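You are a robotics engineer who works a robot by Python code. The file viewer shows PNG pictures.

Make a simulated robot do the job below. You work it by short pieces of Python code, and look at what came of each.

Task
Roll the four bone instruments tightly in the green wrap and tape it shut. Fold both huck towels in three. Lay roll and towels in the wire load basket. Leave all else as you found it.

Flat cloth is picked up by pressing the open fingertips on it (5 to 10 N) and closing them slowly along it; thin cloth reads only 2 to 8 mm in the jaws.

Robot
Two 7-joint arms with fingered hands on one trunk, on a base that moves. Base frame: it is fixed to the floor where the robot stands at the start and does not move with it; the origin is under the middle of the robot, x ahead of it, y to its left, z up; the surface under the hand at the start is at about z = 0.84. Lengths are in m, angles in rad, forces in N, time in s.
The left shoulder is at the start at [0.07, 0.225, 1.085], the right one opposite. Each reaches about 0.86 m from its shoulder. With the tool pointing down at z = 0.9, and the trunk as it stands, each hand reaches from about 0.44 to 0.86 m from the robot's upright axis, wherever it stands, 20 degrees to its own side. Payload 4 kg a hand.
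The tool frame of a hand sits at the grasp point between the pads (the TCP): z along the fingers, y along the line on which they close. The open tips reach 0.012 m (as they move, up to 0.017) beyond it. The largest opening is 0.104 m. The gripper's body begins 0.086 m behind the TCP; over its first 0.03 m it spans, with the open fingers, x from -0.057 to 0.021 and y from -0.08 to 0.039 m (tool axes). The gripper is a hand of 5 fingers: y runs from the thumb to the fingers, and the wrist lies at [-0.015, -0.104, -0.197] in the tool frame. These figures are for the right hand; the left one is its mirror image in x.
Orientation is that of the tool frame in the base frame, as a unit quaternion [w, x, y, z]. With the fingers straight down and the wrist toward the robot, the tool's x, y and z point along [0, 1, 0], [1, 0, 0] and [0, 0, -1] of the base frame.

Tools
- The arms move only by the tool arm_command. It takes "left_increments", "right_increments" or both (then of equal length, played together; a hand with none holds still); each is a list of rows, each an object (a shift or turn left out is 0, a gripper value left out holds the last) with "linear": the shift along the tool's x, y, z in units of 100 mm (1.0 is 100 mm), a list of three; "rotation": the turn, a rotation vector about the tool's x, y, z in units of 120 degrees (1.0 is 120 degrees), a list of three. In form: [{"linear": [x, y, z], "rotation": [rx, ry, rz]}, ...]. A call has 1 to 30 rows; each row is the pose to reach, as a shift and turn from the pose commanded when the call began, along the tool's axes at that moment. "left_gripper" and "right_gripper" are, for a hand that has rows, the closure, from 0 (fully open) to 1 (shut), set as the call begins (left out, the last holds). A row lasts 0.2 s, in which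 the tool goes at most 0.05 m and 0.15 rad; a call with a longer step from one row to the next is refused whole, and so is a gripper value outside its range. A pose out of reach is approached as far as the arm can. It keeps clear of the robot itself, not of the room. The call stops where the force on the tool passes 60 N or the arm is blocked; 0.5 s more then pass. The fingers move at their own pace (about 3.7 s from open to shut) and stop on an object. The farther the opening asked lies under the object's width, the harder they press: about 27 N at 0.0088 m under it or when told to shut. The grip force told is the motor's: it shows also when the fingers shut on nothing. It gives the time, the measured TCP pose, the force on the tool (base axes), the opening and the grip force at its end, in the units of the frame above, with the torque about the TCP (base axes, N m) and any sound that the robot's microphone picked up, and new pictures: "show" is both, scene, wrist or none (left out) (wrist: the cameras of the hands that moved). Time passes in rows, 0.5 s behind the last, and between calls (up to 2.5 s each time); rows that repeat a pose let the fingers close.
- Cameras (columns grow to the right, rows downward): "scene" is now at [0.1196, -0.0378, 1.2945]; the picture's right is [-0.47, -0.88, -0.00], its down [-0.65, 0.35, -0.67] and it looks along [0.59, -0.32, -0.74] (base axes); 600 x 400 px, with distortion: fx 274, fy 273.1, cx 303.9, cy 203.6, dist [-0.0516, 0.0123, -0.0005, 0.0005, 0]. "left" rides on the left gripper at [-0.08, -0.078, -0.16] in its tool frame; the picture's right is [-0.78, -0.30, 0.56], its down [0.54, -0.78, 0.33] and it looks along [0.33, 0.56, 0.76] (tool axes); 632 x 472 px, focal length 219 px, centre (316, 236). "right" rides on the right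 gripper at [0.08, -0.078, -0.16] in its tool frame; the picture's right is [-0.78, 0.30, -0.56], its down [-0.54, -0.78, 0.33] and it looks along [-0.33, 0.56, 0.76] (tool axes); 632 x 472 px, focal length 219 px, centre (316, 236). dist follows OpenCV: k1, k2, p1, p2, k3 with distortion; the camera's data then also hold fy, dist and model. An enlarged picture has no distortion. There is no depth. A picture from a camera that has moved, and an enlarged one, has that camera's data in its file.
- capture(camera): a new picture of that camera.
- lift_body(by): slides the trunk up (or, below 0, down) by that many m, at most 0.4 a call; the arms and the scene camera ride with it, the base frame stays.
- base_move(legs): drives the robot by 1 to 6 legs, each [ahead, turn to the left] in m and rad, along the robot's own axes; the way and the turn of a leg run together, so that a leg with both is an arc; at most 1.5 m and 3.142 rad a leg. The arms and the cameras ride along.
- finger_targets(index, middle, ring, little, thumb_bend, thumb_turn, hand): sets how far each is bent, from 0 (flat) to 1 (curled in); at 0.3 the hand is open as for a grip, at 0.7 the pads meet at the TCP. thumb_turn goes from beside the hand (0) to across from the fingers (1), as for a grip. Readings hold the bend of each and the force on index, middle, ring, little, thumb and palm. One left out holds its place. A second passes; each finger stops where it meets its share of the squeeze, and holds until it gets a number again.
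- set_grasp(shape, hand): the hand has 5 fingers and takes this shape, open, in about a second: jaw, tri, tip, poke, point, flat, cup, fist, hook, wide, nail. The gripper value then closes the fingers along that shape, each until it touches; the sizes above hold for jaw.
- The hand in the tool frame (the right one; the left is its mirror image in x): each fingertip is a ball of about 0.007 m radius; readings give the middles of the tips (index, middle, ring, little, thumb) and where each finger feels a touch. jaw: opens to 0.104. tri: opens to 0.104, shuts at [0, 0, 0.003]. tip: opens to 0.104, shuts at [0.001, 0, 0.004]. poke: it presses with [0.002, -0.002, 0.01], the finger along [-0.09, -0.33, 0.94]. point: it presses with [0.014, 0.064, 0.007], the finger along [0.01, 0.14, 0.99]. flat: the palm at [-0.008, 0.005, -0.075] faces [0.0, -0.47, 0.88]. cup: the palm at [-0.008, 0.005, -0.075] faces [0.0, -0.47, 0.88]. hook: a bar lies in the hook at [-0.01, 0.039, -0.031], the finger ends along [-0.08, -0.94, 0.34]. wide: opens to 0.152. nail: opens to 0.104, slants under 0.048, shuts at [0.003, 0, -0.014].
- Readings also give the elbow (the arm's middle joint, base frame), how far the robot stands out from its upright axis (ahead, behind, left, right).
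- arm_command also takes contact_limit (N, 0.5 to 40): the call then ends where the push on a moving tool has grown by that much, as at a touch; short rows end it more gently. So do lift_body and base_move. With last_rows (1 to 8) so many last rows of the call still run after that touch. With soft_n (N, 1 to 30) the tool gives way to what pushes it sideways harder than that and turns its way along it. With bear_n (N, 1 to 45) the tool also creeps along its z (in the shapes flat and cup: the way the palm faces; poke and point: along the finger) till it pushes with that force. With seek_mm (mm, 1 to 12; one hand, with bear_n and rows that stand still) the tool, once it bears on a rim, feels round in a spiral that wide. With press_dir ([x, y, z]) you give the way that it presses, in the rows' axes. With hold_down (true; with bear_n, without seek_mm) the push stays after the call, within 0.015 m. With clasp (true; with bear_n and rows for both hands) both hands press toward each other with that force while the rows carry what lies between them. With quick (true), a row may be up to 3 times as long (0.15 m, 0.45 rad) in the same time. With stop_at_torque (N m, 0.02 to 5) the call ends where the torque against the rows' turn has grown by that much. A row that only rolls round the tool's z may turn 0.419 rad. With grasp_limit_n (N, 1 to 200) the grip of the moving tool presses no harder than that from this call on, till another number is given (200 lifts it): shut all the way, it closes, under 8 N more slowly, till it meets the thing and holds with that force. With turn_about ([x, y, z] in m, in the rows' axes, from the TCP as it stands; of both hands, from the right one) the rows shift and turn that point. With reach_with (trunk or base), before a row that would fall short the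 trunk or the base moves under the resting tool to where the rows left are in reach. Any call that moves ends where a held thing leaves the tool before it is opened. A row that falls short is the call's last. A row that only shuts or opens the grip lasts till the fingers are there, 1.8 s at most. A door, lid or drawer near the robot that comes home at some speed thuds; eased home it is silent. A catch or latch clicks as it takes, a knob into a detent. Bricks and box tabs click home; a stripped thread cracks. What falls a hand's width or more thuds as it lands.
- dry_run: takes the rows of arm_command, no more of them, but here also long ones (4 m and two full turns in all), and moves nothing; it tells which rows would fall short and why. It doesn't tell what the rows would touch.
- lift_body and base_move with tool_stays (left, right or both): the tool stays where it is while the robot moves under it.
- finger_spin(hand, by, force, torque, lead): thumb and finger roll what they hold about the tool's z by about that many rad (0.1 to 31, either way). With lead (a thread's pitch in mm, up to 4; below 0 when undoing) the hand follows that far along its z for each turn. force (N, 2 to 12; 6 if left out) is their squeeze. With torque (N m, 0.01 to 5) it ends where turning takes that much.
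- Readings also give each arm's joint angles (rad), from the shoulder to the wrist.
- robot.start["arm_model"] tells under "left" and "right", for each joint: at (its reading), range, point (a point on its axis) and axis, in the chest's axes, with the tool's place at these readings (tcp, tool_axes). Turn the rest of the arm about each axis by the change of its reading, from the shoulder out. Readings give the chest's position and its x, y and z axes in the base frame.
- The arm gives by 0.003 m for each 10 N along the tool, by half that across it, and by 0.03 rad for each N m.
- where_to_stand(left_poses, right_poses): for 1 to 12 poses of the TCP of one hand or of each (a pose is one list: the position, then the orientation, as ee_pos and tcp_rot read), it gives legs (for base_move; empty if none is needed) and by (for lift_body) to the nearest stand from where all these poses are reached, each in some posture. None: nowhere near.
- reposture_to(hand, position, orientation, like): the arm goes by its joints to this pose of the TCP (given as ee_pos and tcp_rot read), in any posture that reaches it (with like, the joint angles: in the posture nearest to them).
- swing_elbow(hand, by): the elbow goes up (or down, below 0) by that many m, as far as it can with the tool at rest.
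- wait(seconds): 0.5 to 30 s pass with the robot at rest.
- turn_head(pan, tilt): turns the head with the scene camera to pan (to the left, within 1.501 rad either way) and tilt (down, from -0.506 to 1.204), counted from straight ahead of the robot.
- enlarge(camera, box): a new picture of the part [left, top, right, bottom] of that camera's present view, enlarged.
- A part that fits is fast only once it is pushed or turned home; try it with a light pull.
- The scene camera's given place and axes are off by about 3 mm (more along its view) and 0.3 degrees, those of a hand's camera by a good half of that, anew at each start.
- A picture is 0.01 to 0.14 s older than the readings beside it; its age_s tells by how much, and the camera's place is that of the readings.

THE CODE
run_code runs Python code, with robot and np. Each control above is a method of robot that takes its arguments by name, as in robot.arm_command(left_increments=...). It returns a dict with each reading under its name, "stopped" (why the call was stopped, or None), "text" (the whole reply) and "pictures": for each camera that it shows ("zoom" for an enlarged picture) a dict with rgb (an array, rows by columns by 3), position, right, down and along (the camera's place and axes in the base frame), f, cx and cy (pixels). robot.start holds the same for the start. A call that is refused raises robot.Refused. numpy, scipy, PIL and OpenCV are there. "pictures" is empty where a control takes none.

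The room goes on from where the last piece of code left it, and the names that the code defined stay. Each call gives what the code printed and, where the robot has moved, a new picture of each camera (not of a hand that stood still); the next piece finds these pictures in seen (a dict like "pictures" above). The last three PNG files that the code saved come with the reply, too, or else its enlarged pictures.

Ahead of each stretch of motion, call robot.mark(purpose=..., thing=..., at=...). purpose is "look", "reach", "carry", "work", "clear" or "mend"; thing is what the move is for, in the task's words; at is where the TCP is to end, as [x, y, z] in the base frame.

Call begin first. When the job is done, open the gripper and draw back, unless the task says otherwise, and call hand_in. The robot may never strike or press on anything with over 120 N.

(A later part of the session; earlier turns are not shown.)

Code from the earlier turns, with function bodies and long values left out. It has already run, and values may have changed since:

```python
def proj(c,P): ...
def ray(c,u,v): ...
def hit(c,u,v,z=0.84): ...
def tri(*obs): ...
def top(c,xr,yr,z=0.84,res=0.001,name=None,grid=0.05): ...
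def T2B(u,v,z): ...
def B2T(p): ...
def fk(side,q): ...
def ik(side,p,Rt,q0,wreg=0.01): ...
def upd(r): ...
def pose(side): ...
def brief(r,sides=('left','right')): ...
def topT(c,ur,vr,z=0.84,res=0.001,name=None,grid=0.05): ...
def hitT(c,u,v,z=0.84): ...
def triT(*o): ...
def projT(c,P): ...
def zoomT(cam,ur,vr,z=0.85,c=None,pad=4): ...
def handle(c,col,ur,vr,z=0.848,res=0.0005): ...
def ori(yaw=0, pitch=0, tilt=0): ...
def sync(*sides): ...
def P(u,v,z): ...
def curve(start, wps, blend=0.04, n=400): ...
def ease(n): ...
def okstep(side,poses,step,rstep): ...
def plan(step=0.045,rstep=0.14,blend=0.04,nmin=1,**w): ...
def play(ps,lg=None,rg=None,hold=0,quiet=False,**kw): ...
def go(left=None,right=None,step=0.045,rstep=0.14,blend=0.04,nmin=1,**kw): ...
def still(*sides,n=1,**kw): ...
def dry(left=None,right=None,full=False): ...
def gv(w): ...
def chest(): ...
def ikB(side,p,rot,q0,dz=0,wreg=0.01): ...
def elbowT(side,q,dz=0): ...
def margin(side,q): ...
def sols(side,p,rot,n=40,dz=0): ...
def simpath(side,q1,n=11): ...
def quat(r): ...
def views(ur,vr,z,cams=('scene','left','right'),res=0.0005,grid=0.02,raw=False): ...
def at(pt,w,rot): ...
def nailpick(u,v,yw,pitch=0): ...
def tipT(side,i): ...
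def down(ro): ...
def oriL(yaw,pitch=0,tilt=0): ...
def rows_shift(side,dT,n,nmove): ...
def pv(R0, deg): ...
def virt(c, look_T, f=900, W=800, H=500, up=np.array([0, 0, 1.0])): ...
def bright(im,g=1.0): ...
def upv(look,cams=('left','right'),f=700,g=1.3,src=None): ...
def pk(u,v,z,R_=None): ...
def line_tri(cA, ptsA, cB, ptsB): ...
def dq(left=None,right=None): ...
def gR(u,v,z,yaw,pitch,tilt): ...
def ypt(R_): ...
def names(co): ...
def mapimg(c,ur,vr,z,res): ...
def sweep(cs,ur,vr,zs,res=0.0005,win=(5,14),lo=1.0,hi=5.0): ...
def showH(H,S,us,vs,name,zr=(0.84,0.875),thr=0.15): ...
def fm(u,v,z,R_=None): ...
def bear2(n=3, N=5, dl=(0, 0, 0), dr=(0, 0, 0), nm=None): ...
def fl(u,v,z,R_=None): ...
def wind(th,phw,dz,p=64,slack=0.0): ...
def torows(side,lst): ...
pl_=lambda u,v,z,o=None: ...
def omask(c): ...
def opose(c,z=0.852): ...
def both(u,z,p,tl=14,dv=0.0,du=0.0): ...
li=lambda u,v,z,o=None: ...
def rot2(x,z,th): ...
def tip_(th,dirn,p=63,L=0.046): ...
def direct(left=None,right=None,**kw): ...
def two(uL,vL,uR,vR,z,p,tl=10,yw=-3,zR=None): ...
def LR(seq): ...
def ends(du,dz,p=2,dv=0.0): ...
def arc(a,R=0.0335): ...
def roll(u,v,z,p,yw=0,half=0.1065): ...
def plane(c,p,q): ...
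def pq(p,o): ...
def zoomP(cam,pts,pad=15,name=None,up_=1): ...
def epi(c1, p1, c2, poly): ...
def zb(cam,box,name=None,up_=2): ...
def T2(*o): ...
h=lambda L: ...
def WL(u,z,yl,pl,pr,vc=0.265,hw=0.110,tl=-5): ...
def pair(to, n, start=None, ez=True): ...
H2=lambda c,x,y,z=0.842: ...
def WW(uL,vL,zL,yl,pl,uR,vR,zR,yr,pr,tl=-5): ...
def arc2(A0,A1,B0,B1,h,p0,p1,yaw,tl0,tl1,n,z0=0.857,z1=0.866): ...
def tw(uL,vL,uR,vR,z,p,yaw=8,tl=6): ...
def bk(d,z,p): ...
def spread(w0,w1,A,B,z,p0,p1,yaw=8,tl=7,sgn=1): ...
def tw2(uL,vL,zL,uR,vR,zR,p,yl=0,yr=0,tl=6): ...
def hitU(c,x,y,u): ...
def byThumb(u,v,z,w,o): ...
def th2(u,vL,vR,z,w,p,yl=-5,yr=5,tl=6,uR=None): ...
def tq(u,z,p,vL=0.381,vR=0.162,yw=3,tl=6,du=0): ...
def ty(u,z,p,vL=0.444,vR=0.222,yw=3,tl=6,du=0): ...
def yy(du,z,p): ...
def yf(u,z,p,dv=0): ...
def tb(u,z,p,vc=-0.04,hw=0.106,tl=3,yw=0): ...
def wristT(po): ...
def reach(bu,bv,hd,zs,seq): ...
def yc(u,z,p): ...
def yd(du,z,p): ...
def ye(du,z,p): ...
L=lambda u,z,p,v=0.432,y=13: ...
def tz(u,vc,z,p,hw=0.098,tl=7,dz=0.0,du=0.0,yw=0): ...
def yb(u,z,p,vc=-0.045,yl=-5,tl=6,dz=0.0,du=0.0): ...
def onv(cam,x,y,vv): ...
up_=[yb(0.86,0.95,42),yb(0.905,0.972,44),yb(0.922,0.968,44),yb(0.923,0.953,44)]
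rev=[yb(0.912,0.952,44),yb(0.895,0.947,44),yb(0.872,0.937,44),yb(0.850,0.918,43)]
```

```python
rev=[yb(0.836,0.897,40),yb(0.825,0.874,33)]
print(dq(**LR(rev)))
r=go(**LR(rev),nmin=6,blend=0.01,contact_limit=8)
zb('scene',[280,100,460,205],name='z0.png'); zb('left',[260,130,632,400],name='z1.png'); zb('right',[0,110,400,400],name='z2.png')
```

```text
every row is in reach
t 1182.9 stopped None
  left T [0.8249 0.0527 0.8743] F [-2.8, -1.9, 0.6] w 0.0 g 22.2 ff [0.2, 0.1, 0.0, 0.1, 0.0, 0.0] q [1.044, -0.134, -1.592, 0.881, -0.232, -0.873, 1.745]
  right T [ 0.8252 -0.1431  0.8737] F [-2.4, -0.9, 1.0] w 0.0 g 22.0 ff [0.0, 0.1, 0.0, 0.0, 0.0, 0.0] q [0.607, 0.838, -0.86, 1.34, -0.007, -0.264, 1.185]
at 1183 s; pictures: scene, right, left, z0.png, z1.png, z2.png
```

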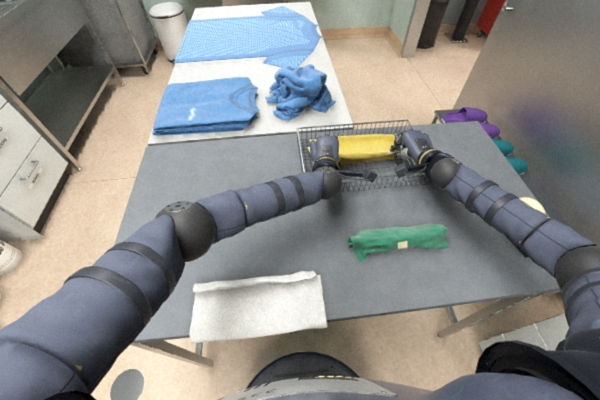

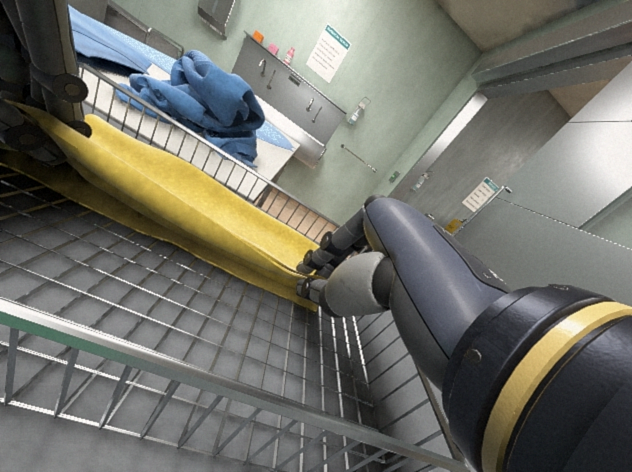

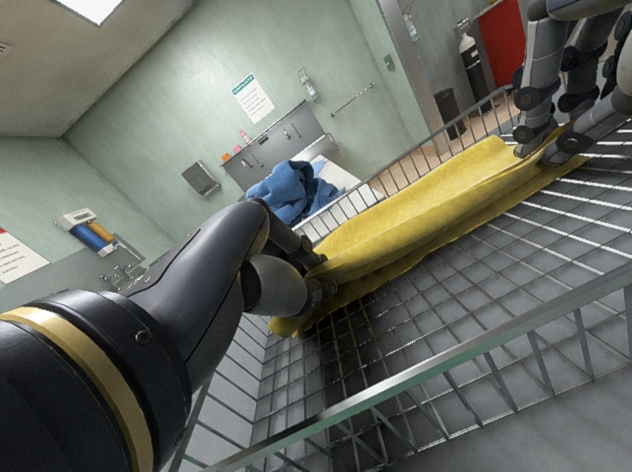

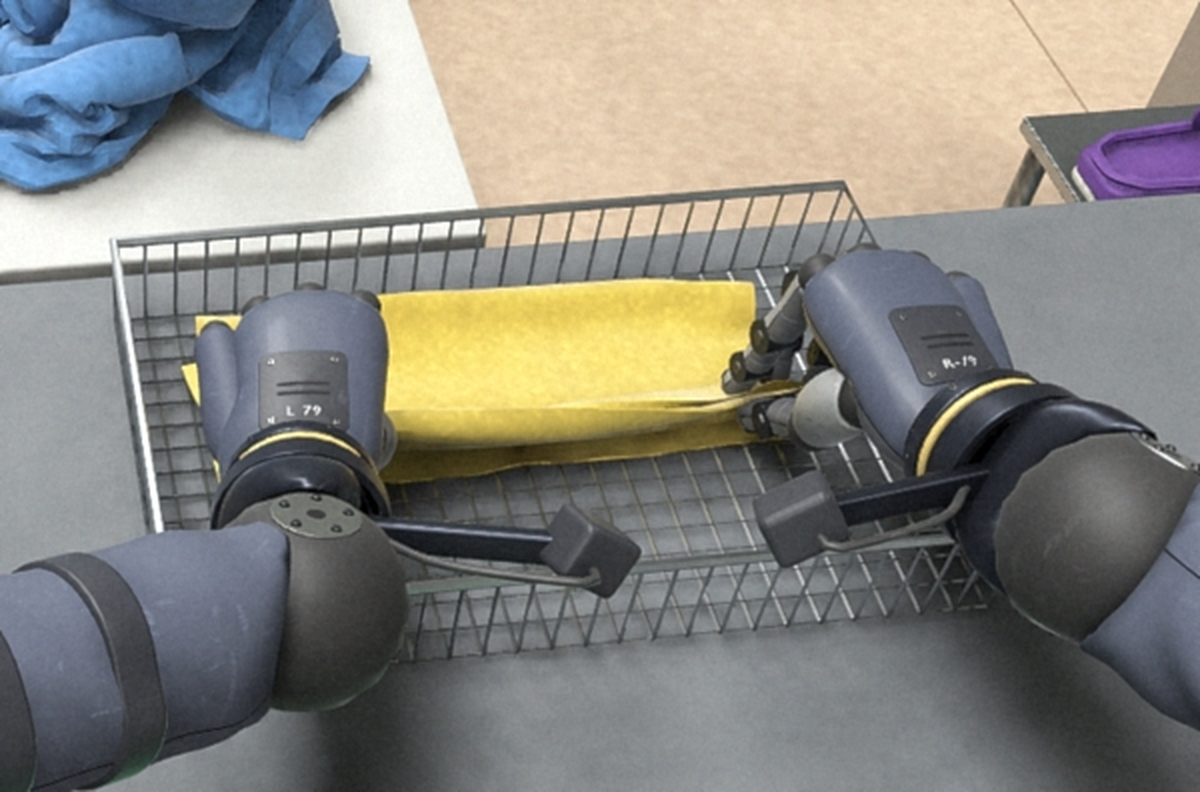

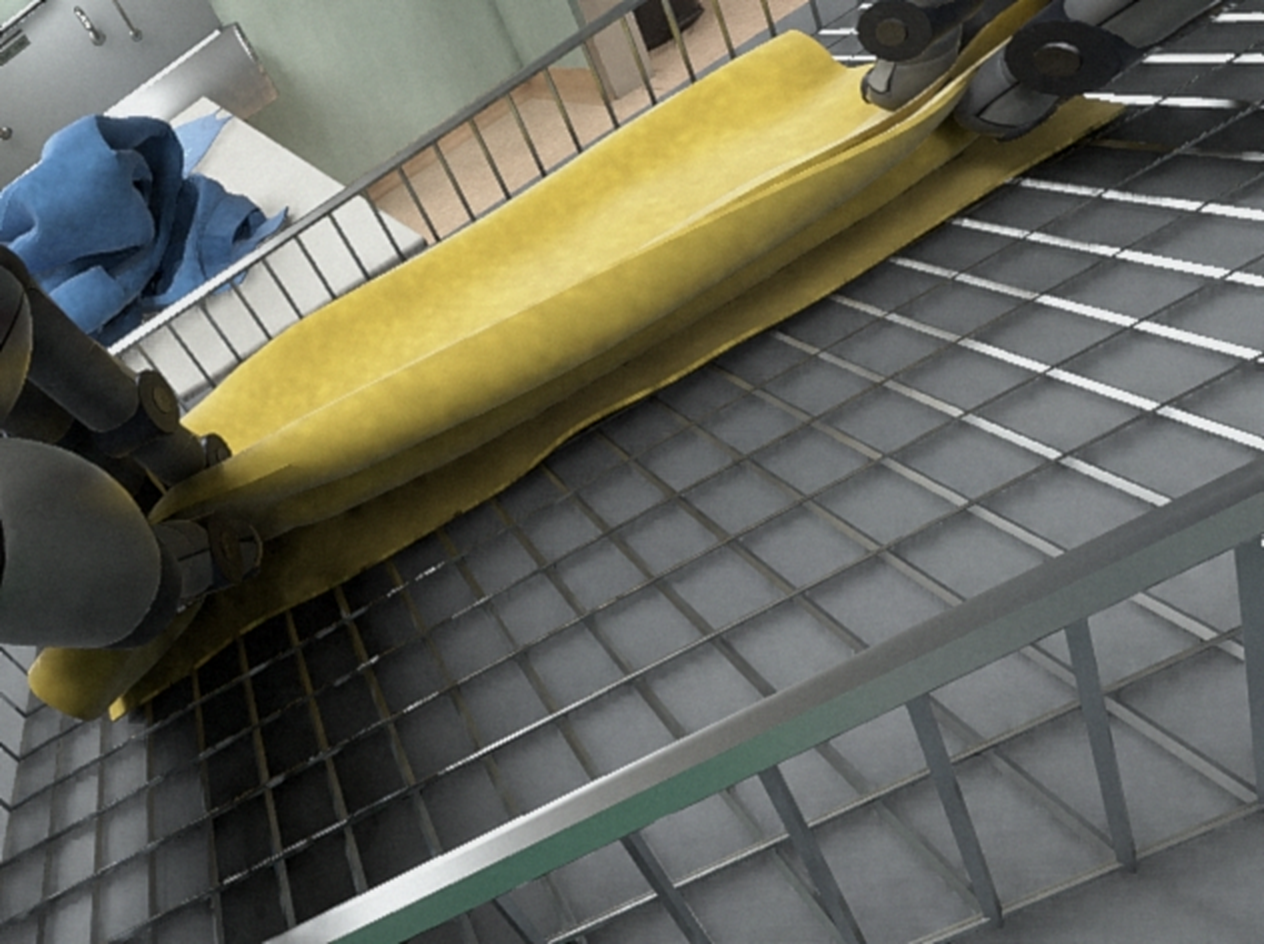

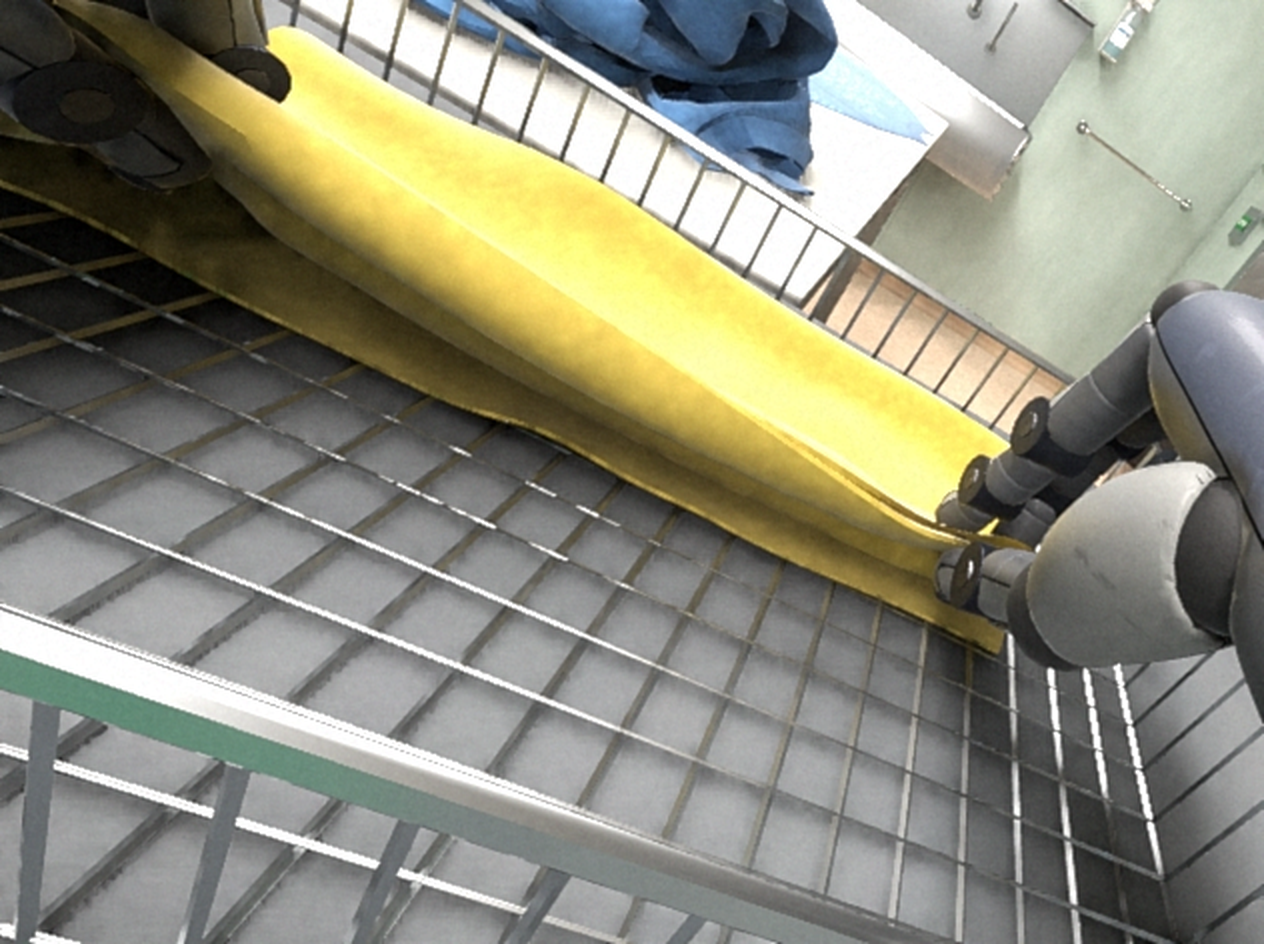

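```python
out=[yb(0.822,0.874,32),yb(0.803,0.878,26),yb(0.782,0.888,20),yb(0.765,0.935,18)]
print(dq(**LR(out)))
robot.mark(purpose='clear',thing='yellow huck towel',at=list(out[-1][0][0]))
r=still('left','right',n=2,lg=gv(0.018),rg=gv(0.018))
r=go(**LR(out),nmin=10,blend=0.01)
views((0.70,0.96),(-0.23,0.15),0.85,cams=('scene',),res=0.0004); zb('left',[260,130,632,400],name='z1.png'); zb('right',[0,110,400,400],name='z2.png')
```

```text
every row is in reach
t 1183.7 stopped None
  left T [0.8253 0.0539 0.874 ] F [-1.4, -0.8, 0.3] w 0.0172 g 0.0 ff [0.0, 0.0, 0.1, 0.1, 0.0, 0.0] q [1.042, -0.138, -1.59, 0.878, -0.234, -0.88, 1.747]
  right T [ 0.8252 -0.1435  0.874 ] F [-3.0, -1.7, -1.1] w 0.02 g 0.1 ff [0.0, 0.0, 0.0, 0.1, 0.0, 0.1] q [0.609, 0.84, -0.862, 1.342, -0.003, -0.264, 1.185]
t 1186.3 stopped None
  left T [0.765  0.0531 0.9347] F [-1.1, -0.3, 0.7] w 0.0196 g 0.0 ff [0.0, 0.0, 0.0, 0.0, 0.0, 0.0] q [1.141, -0.026, -1.47, 1.265, 0.211, -1.169, 1.436]
  right T [ 0.7647 -0.1423  0.9346] F [-0.2, 1.3, -1.9] w 0.0192 g 0.1 ff [0.0, 0.1, 0.0, 0.1, 0.0, 0.0] q [0.955, 1.119, -1.232, 1.674, 0.597, -0.567, 0.977]
at 1186 s; pictures: scene, right, left, v_scene.png, z1.png, z2.png
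```

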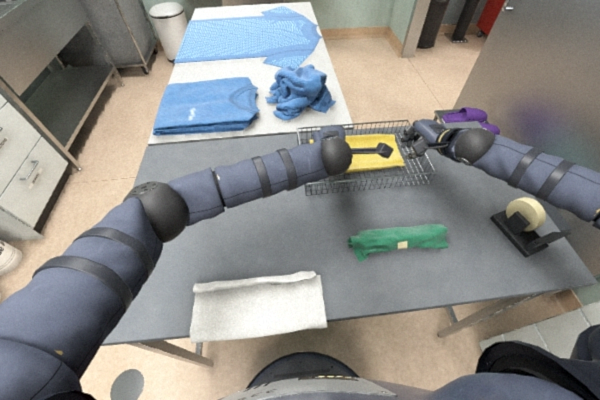

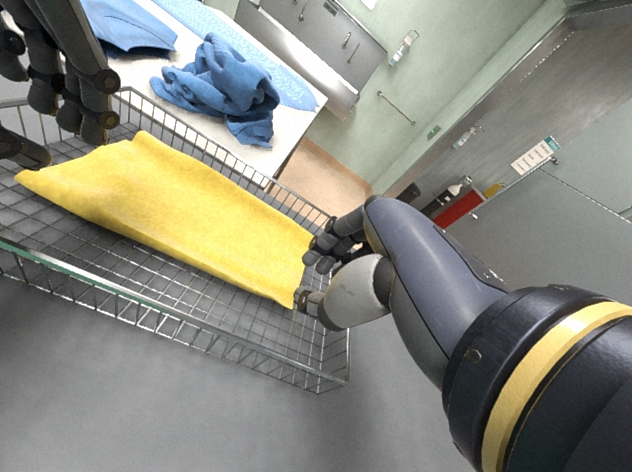

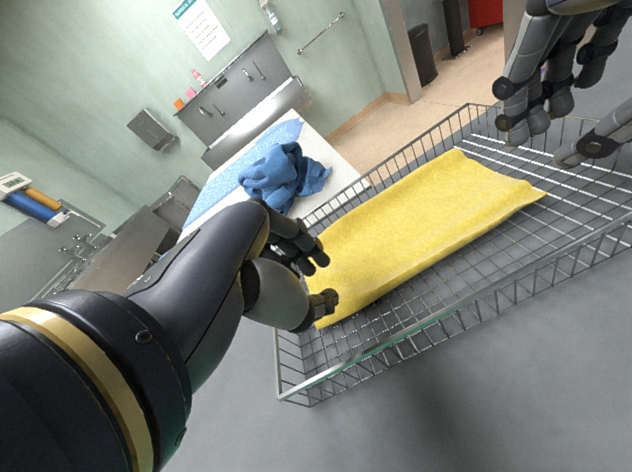

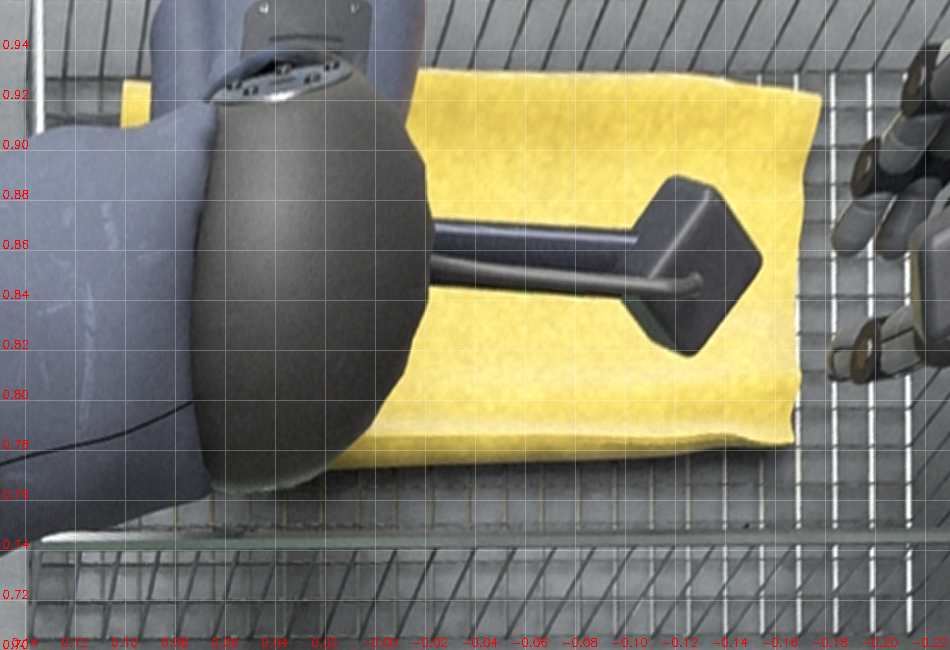

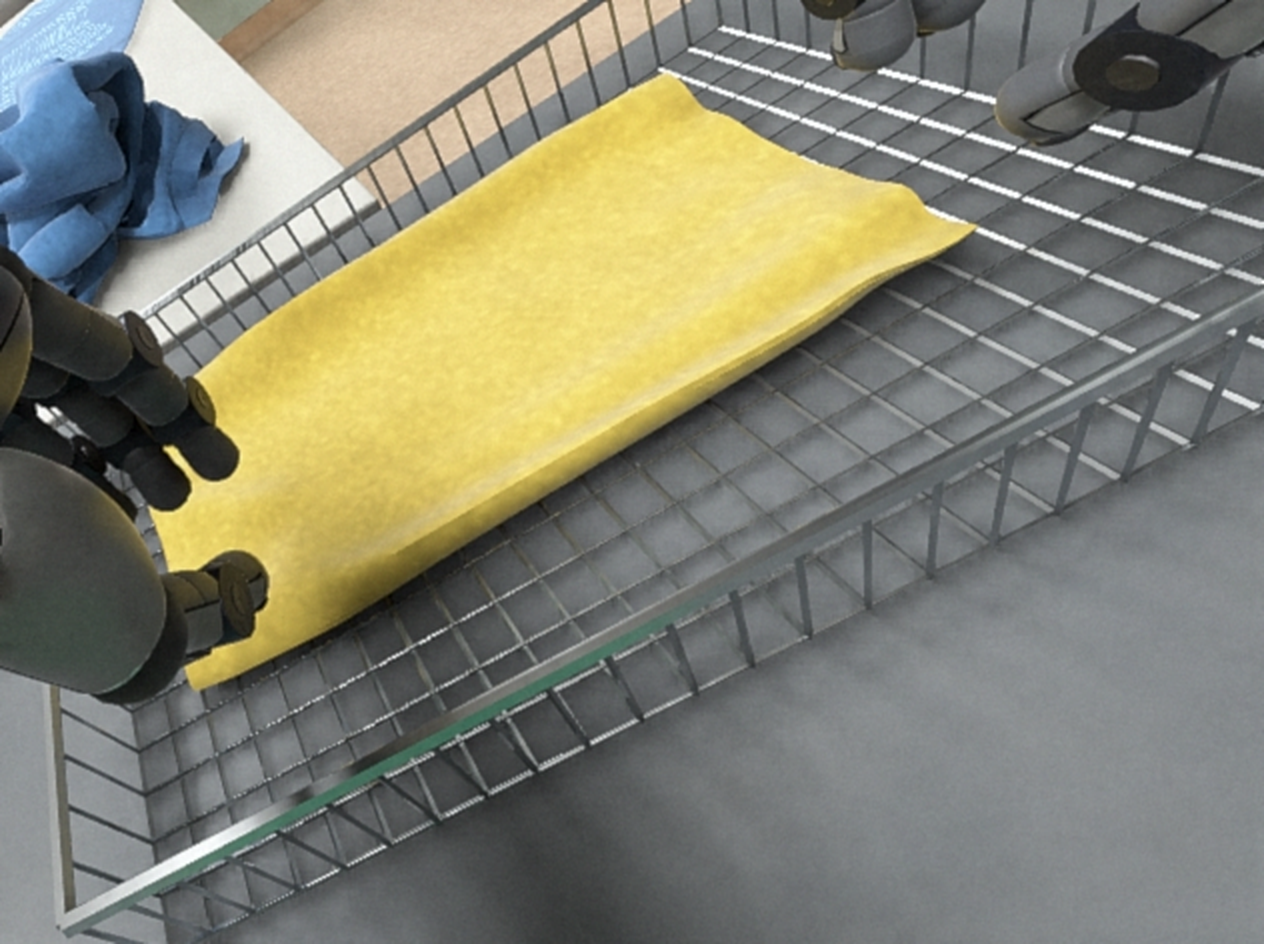

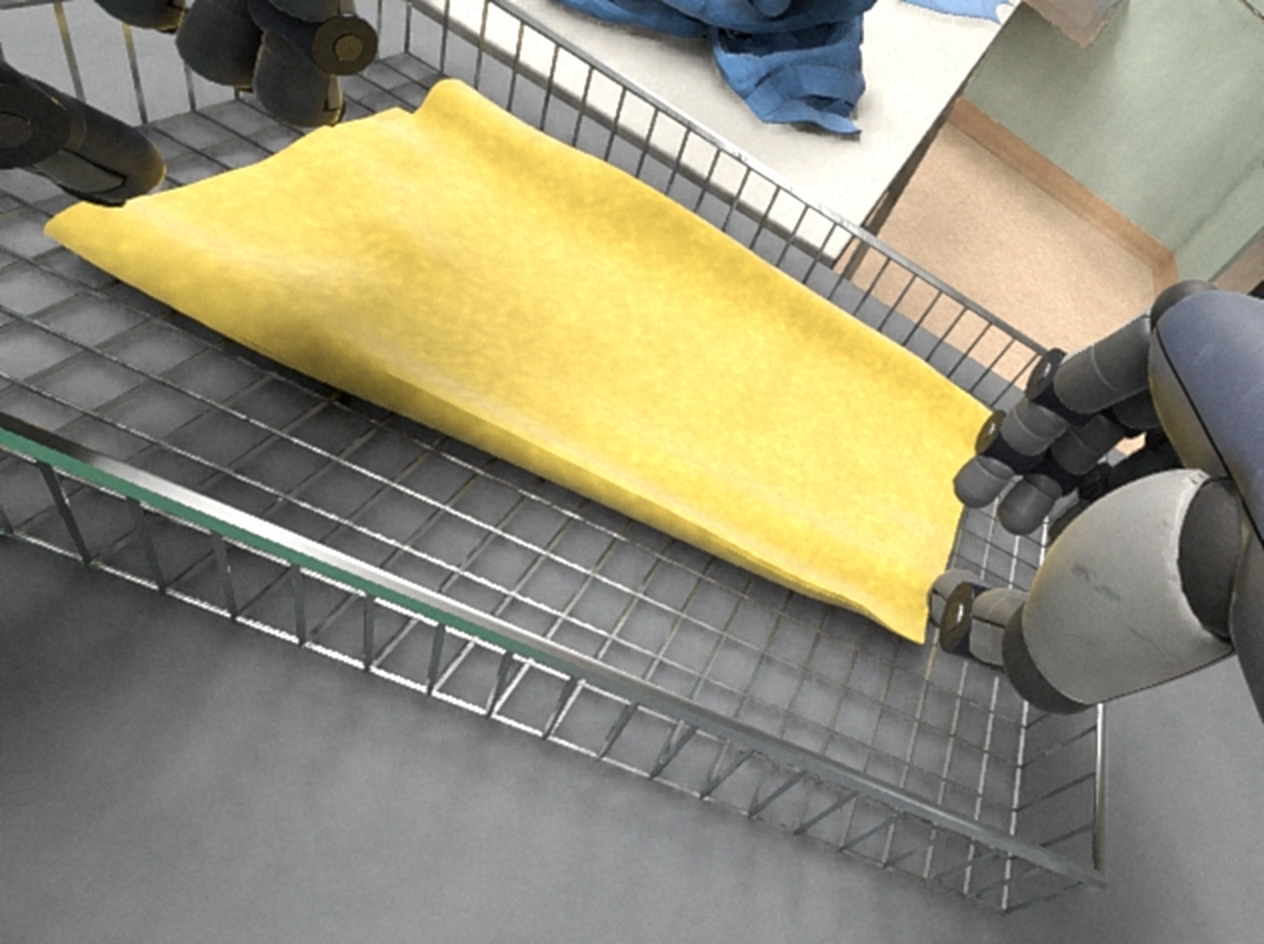

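```python
print('near right',T2(('left',976,226),('right',922,642)),'near left',T2(('left',200,690),('right',46,230)))
print('far right',H2('left',668,72,0.86),'far left',H2('right',452,80,0.86))
views((0.32,0.54),(0.09,0.46),0.845,cams=('scene',),res=0.0004)
zb('scene',[180,255,340,355],name='z1.png')
```

```text
near right (array([ 0.7793, -0.1622,  0.8564]), array([0.0014, 0.0014])) near left (array([0.7712, 0.1017, 0.8614]), array([0.0022, 0.0022]))
far right [ 0.9101 -0.1716  0.86  ] far left [0.9225 0.1087 0.86  ]
at 1186 s; pictures: v_scene.png, z1.png
```

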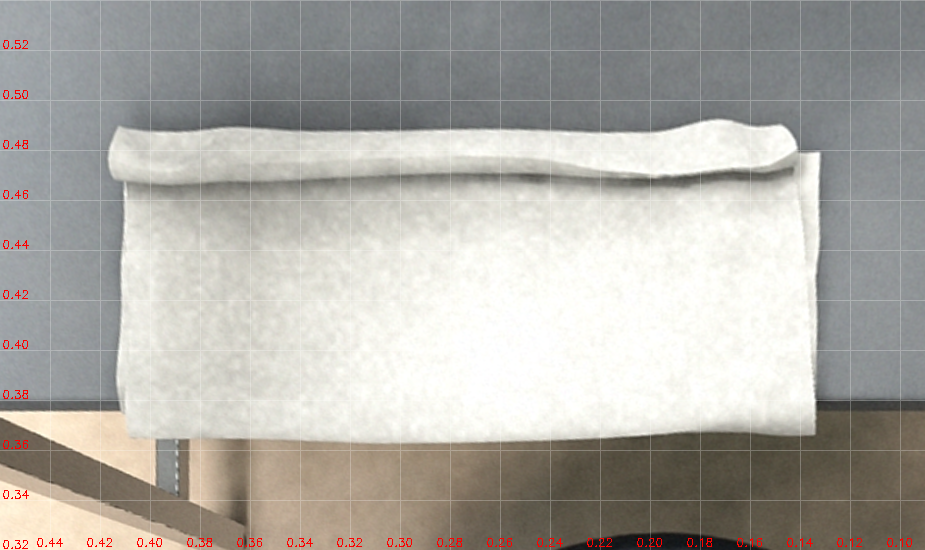

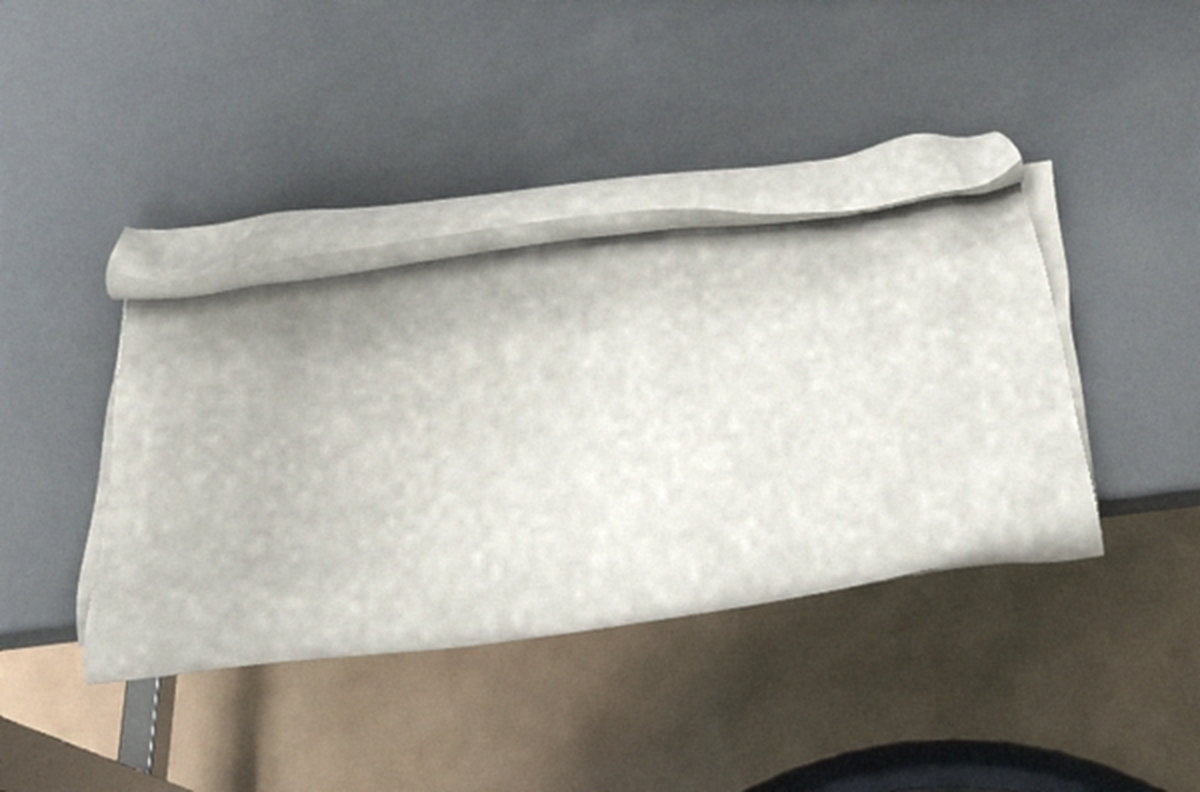

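```python
robot.mark(purpose='reach',thing='white huck towel',at=list(P(0.385,0.383,0.83)))
r=robot.base_move(legs=[[-0.137,0]]); upd(r); sync(); brief(r)
print([l for l in r['text'].split('\n') if 'robot x' in l or 'chest pos' in l or 'trunk' in l])
def byFinger(u,v,z,w,o): return (P(u,v,z)-o.apply([0,(w/2+0.008),0.004]),o)
def fg2(u,z,w,p,vL=0.383,vR=0.163,yw=4,tl=5): return byFinger(u,vL,z,w,ori(-yw,p,tl)),byFinger(u,vR,z,w,ori(yw,p,-tl))
ww=0.056
ap=[tq(0.50,0.95,38,vL=0.30,vR=0.09),fg2(0.395,0.925,ww,53),fg2(0.388,0.87,ww,55),fg2(0.408,0.858,ww,55),fg2(0.408,0.85,ww,55),fg2(0.378,0.85,ww,55),fg2(0.378,0.853,0,55)]
print(dq(**LR(ap)))
for a,b in ap: print(np.round(B2T(a[0]),3),np.round(B2T(a[0]+a[1].apply([0,-0.036,0.003])),3))
```

```text
t 1187.7 stopped None
  left T [0.6319 0.0544 0.933 ] F [-4.0, -1.9, 1.5] w 0.0196 g 0.1 ff [0.0, 0.0, 0.0, 0.0, 0.0, 0.1] q [1.14, -0.028, -1.47, 1.265, 0.209, -1.168, 1.436]
  right T [ 0.6317 -0.1407  0.9332] F [-1.6, -0.3, -0.9] w 0.0192 g 0.0 ff [0.1, 0.0, 0.0, 0.0, 0.1, 0.0] q [0.955, 1.119, -1.232, 1.674, 0.597, -0.565, 0.977]
['trunk travel left (down, up): [-0.735, 0.205]', 'robot x, y, heading: [0.0515, 0.1955, -0.275]', 'chest position: [0.054, 0.1969, 1.2396]']
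every row is in reach
[0.5  0.3  0.95] [0.473 0.301 0.925]
[0.37  0.385 0.899] [0.351 0.386 0.868]
[0.364 0.385 0.843] [0.346 0.386 0.812]
[0.384 0.385 0.831] [0.366 0.386 0.8  ]
[0.384 0.385 0.823] [0.366 0.386 0.792]
[0.354 0.385 0.823] [0.336 0.386 0.792]
[0.37  0.384 0.849] [0.352 0.385 0.818]
at 1188 s; pictures: scene, right, left
```

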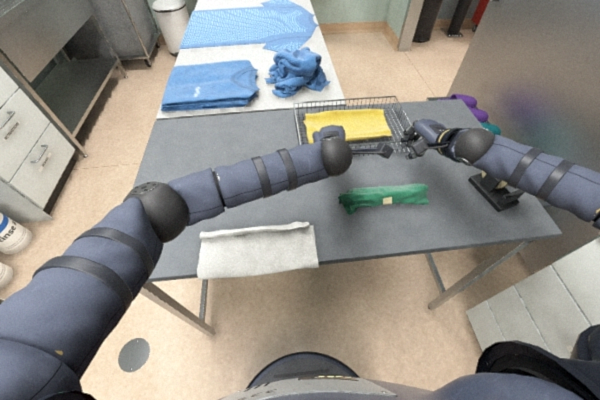

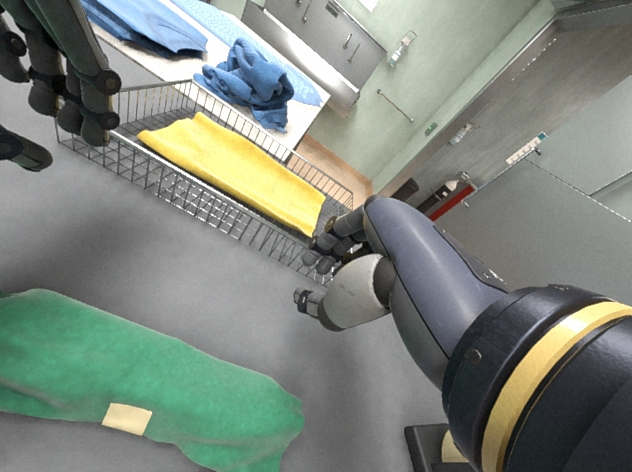

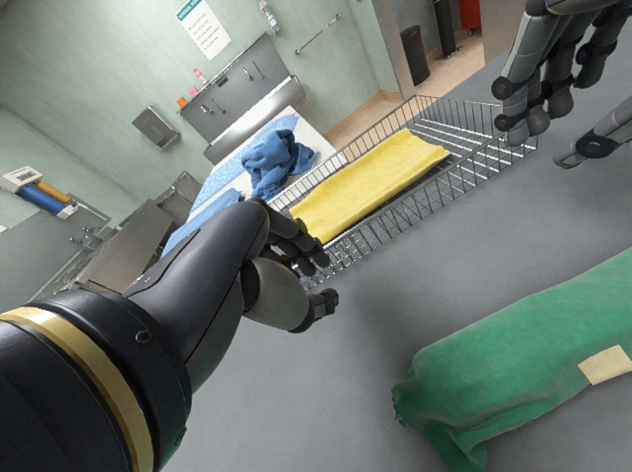

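```python
ap=[tq(0.52,0.955,34,vL=0.27,vR=0.06),fg2(0.40,0.93,ww,52),fg2(0.388,0.875,ww,55),fg2(0.406,0.862,ww,55)]
print(dq(**LR(ap)))
robot.mark(purpose='reach',thing='white huck towel, near fold',at=list(ap[-1][0][0]))
r=go(**LR(ap),lg=gv(ww),rg=gv(ww),blend=0.02,nmin=16,step=0.04)
for s in ('left','right'): print(s,[np.round(tipT(s,i),4) for i in (0,1,2,4)])
views((0.30,0.54),(0.09,0.46),0.845,cams=('scene',),res=0.0004); zb('left',[260,130,632,400],name='z1.png'); zb('right',[0,110,400,400],name='z2.png')
```

```text
every row is in reach
t 1191.5 stopped None
  left T [0.3806 0.3857 0.8353] F [-1.6, 2.1, 3.9] w 0.054 g 0.0 ff [0.1, 0.0, 0.0, 0.0, 0.1, 0.0] q [0.532, 0.92, -1.936, 1.958, -1.361, -1.538, 2.22]
  right T [0.3808 0.1618 0.8357] F [-4.7, 0.8, 0.1] w 0.0536 g 0.0 ff [0.1, 0.0, 0.1, 0.0, 0.0, 0.0] q [0.183, 0.553, -1.489, 1.868, -1.442, -1.311, 1.878]
left [array([0.4031, 0.3779, 0.8613]), array([0.4058, 0.3942, 0.8613]), array([0.4049, 0.4121, 0.8644]), array([0.3624, 0.3869, 0.8036])]
right [array([0.4034, 0.1694, 0.8623]), array([0.406 , 0.1532, 0.8605]), array([0.4065, 0.1354, 0.8632]), array([0.3621, 0.16  , 0.8046])]
at 1191 s; pictures: scene, right, left, v_scene.png, z1.png, z2.png
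```

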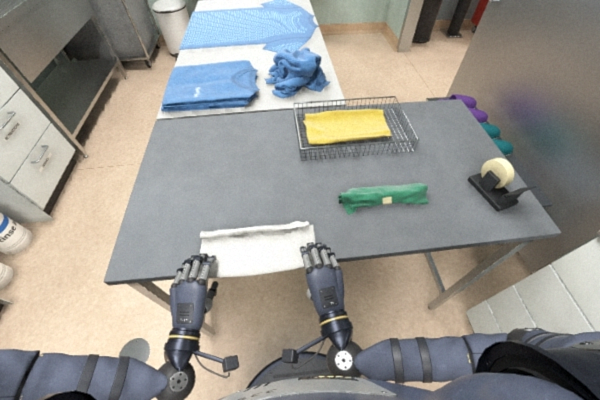

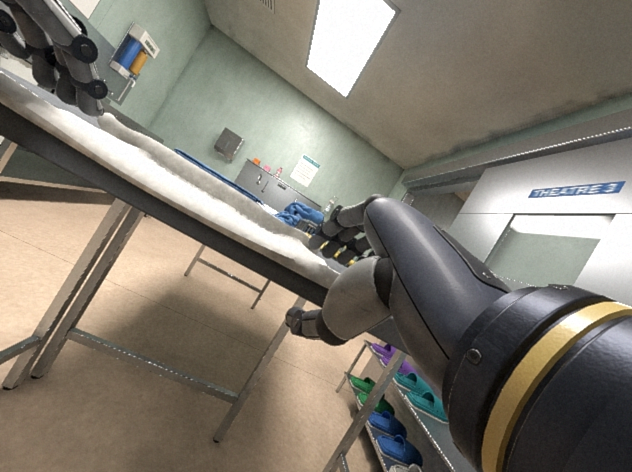

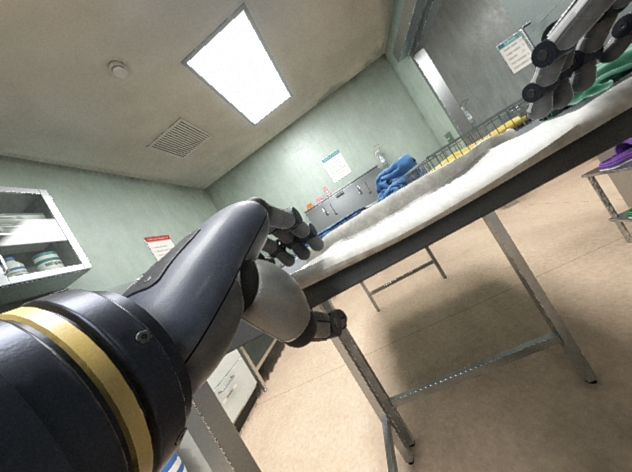

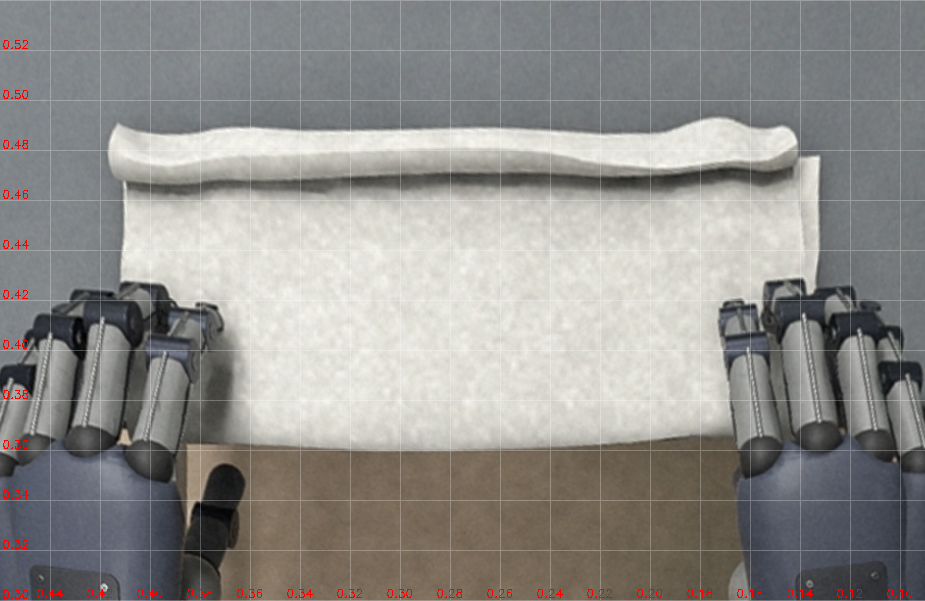

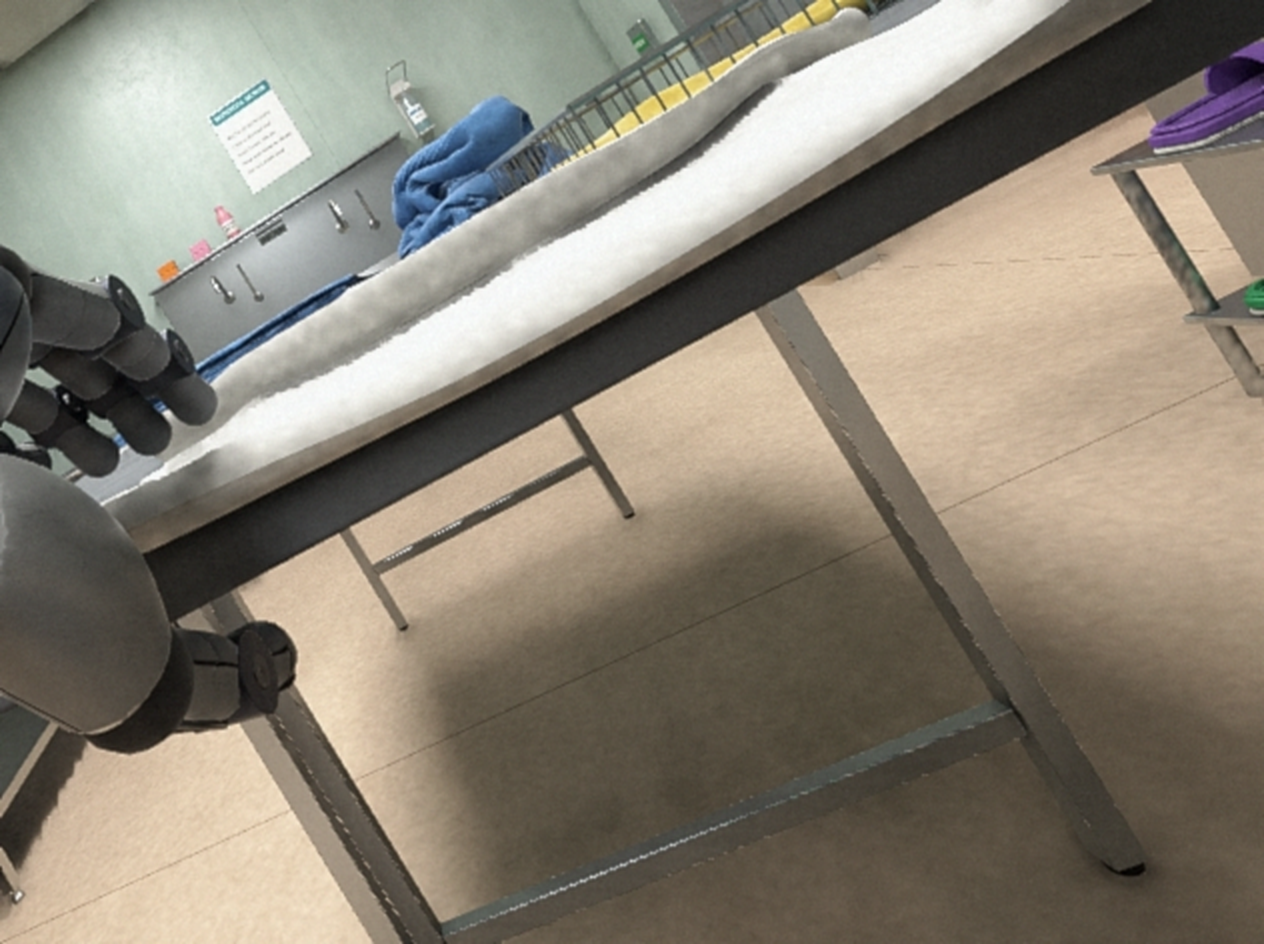

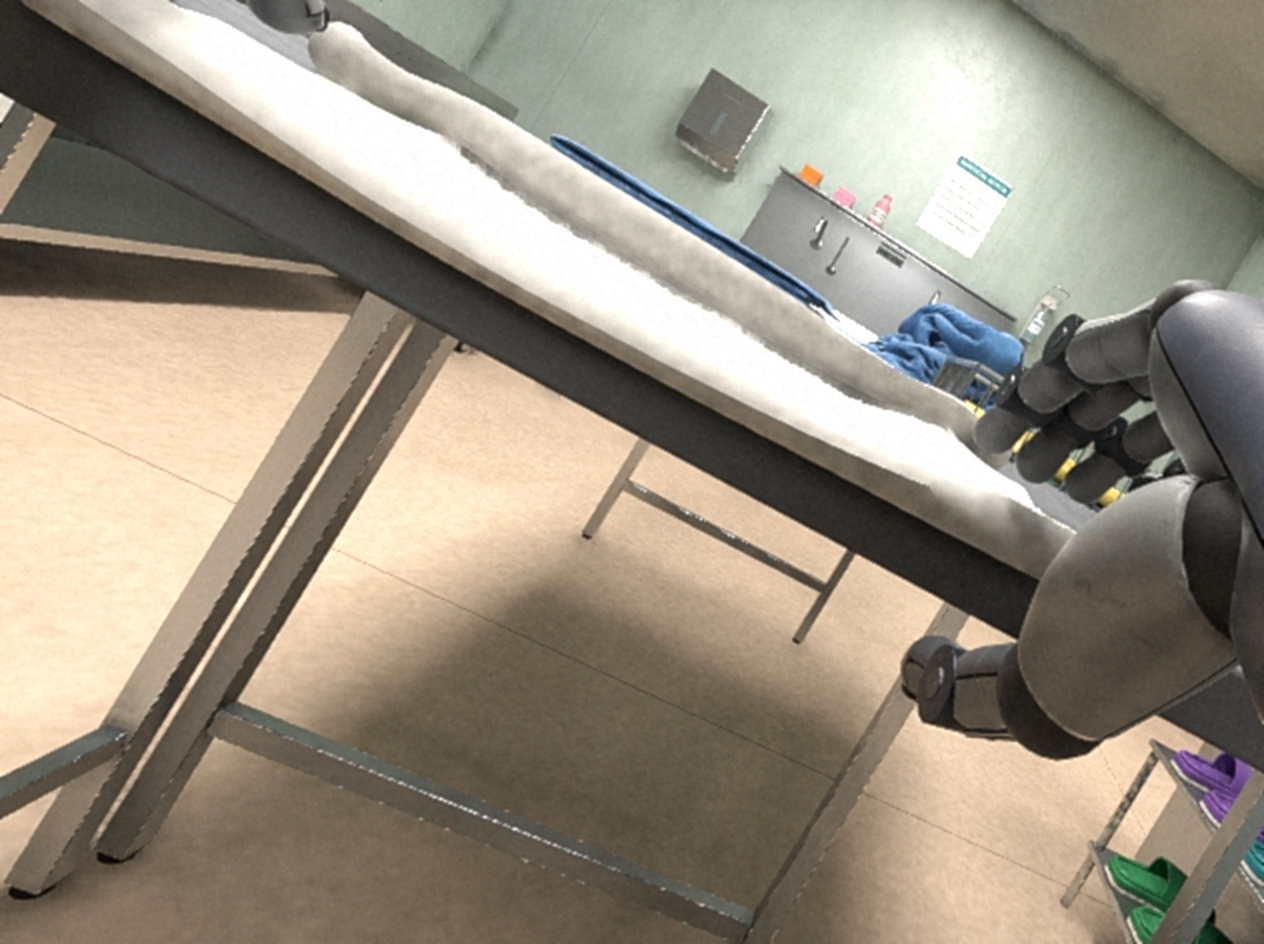

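```python
robot.mark(purpose='reach',thing='white huck towel, near fold',at=list(fg2(0.378,0.85,0.054,55)[0][0]))
r=go(**LR([fg2(0.408,0.8485,0.054,55)]),nmin=5,contact_limit=6)
for s in ('left','right'): print(s,[np.round(tipT(s,i),4) for i in (0,1,2,4)])
```

```text
t 1193.2 stopped None
  left T [0.3845 0.3838 0.8231] F [-2.7, 2.2, 3.0] w 0.0548 g 0.0 ff [0.0, 0.1, 0.0, 0.0, 0.0, 0.0] q [0.524, 0.894, -1.925, 1.913, -1.353, -1.529, 2.239]
  right T [0.384  0.1601 0.8231] F [-3.3, -0.4, 2.7] w 0.0548 g 0.0 ff [0.1, 0.1, 0.0, 0.0, 0.0, 0.0] q [0.183, 0.545, -1.487, 1.817, -1.456, -1.306, 1.92]
left [array([0.4072, 0.3761, 0.849 ]), array([0.4101, 0.3932, 0.8502]), array([0.4089, 0.4103, 0.8521]), array([0.3662, 0.3851, 0.7915])]
right [array([0.4065, 0.1677, 0.8497]), array([0.4088, 0.1513, 0.8494]), array([0.4096, 0.1336, 0.8507]), array([0.3654, 0.1583, 0.792 ])]
at 1193 s; pictures: scene, right, left
```

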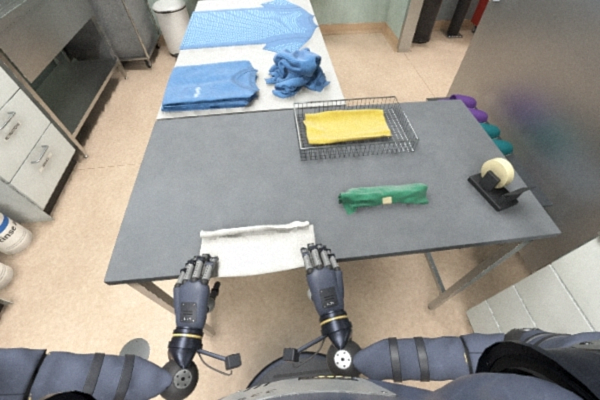

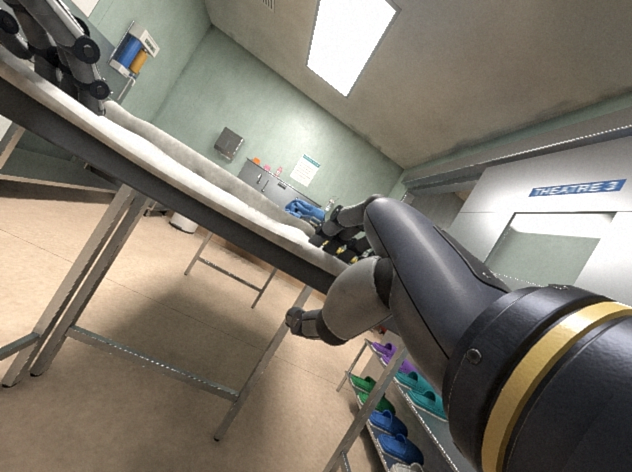

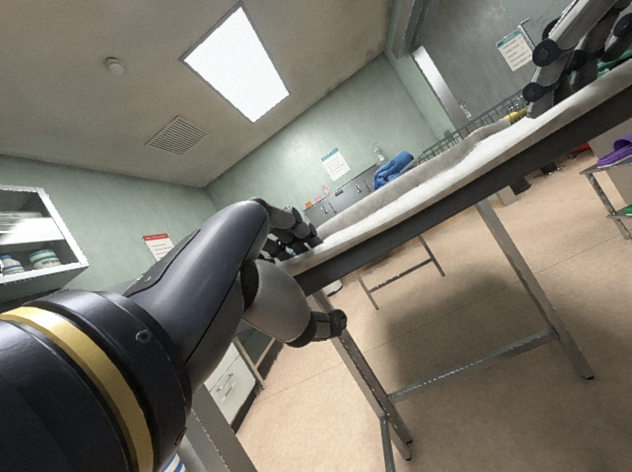

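```python
r=go(**LR([fg2(0.406,0.8472,0.054,55),fg2(0.381,0.8472,0.054,55)]),nmin=6,blend=0.002)
for s in ('left','right'): print(s,[np.round(tipT(s,i),4) for i in (0,1,2,4)])
views((0.30,0.54),(0.09,0.46),0.845,cams=('scene',),res=0.0004); zb('left',[260,110,632,380],name='z1.png'); zb('right',[0,70,400,360],name='z2.png')
```

```text
t 1194.9 stopped None
  left T [0.3585 0.3856 0.8223] F [-1.3, -0.7, 8.0] w 0.0568 g 0.0 ff [0.1, 0.0, 0.0, 0.0, 0.1, 0.0] q [0.473, 0.901, -1.941, 1.925, -1.407, -1.578, 2.227]
  right T [0.3582 0.1615 0.8226] F [0.0, -1.0, 7.0] w 0.0556 g 0.1 ff [0.0, 0.0, 0.0, 0.0, 0.0, 0.0] q [0.14, 0.552, -1.51, 1.834, -1.504, -1.335, 1.908]
left [array([0.3819, 0.3776, 0.8487]), array([0.3839, 0.395 , 0.8496]), array([0.3827, 0.411 , 0.8504]), array([0.3405, 0.3868, 0.7906])]
right [array([0.3806, 0.1694, 0.8493]), array([0.383, 0.153, 0.849]), array([0.3839, 0.1354, 0.8505]), array([0.3397, 0.1593, 0.7914])]
at 1195 s; pictures: scene, right, left, v_scene.png, z1.png, z2.png
```

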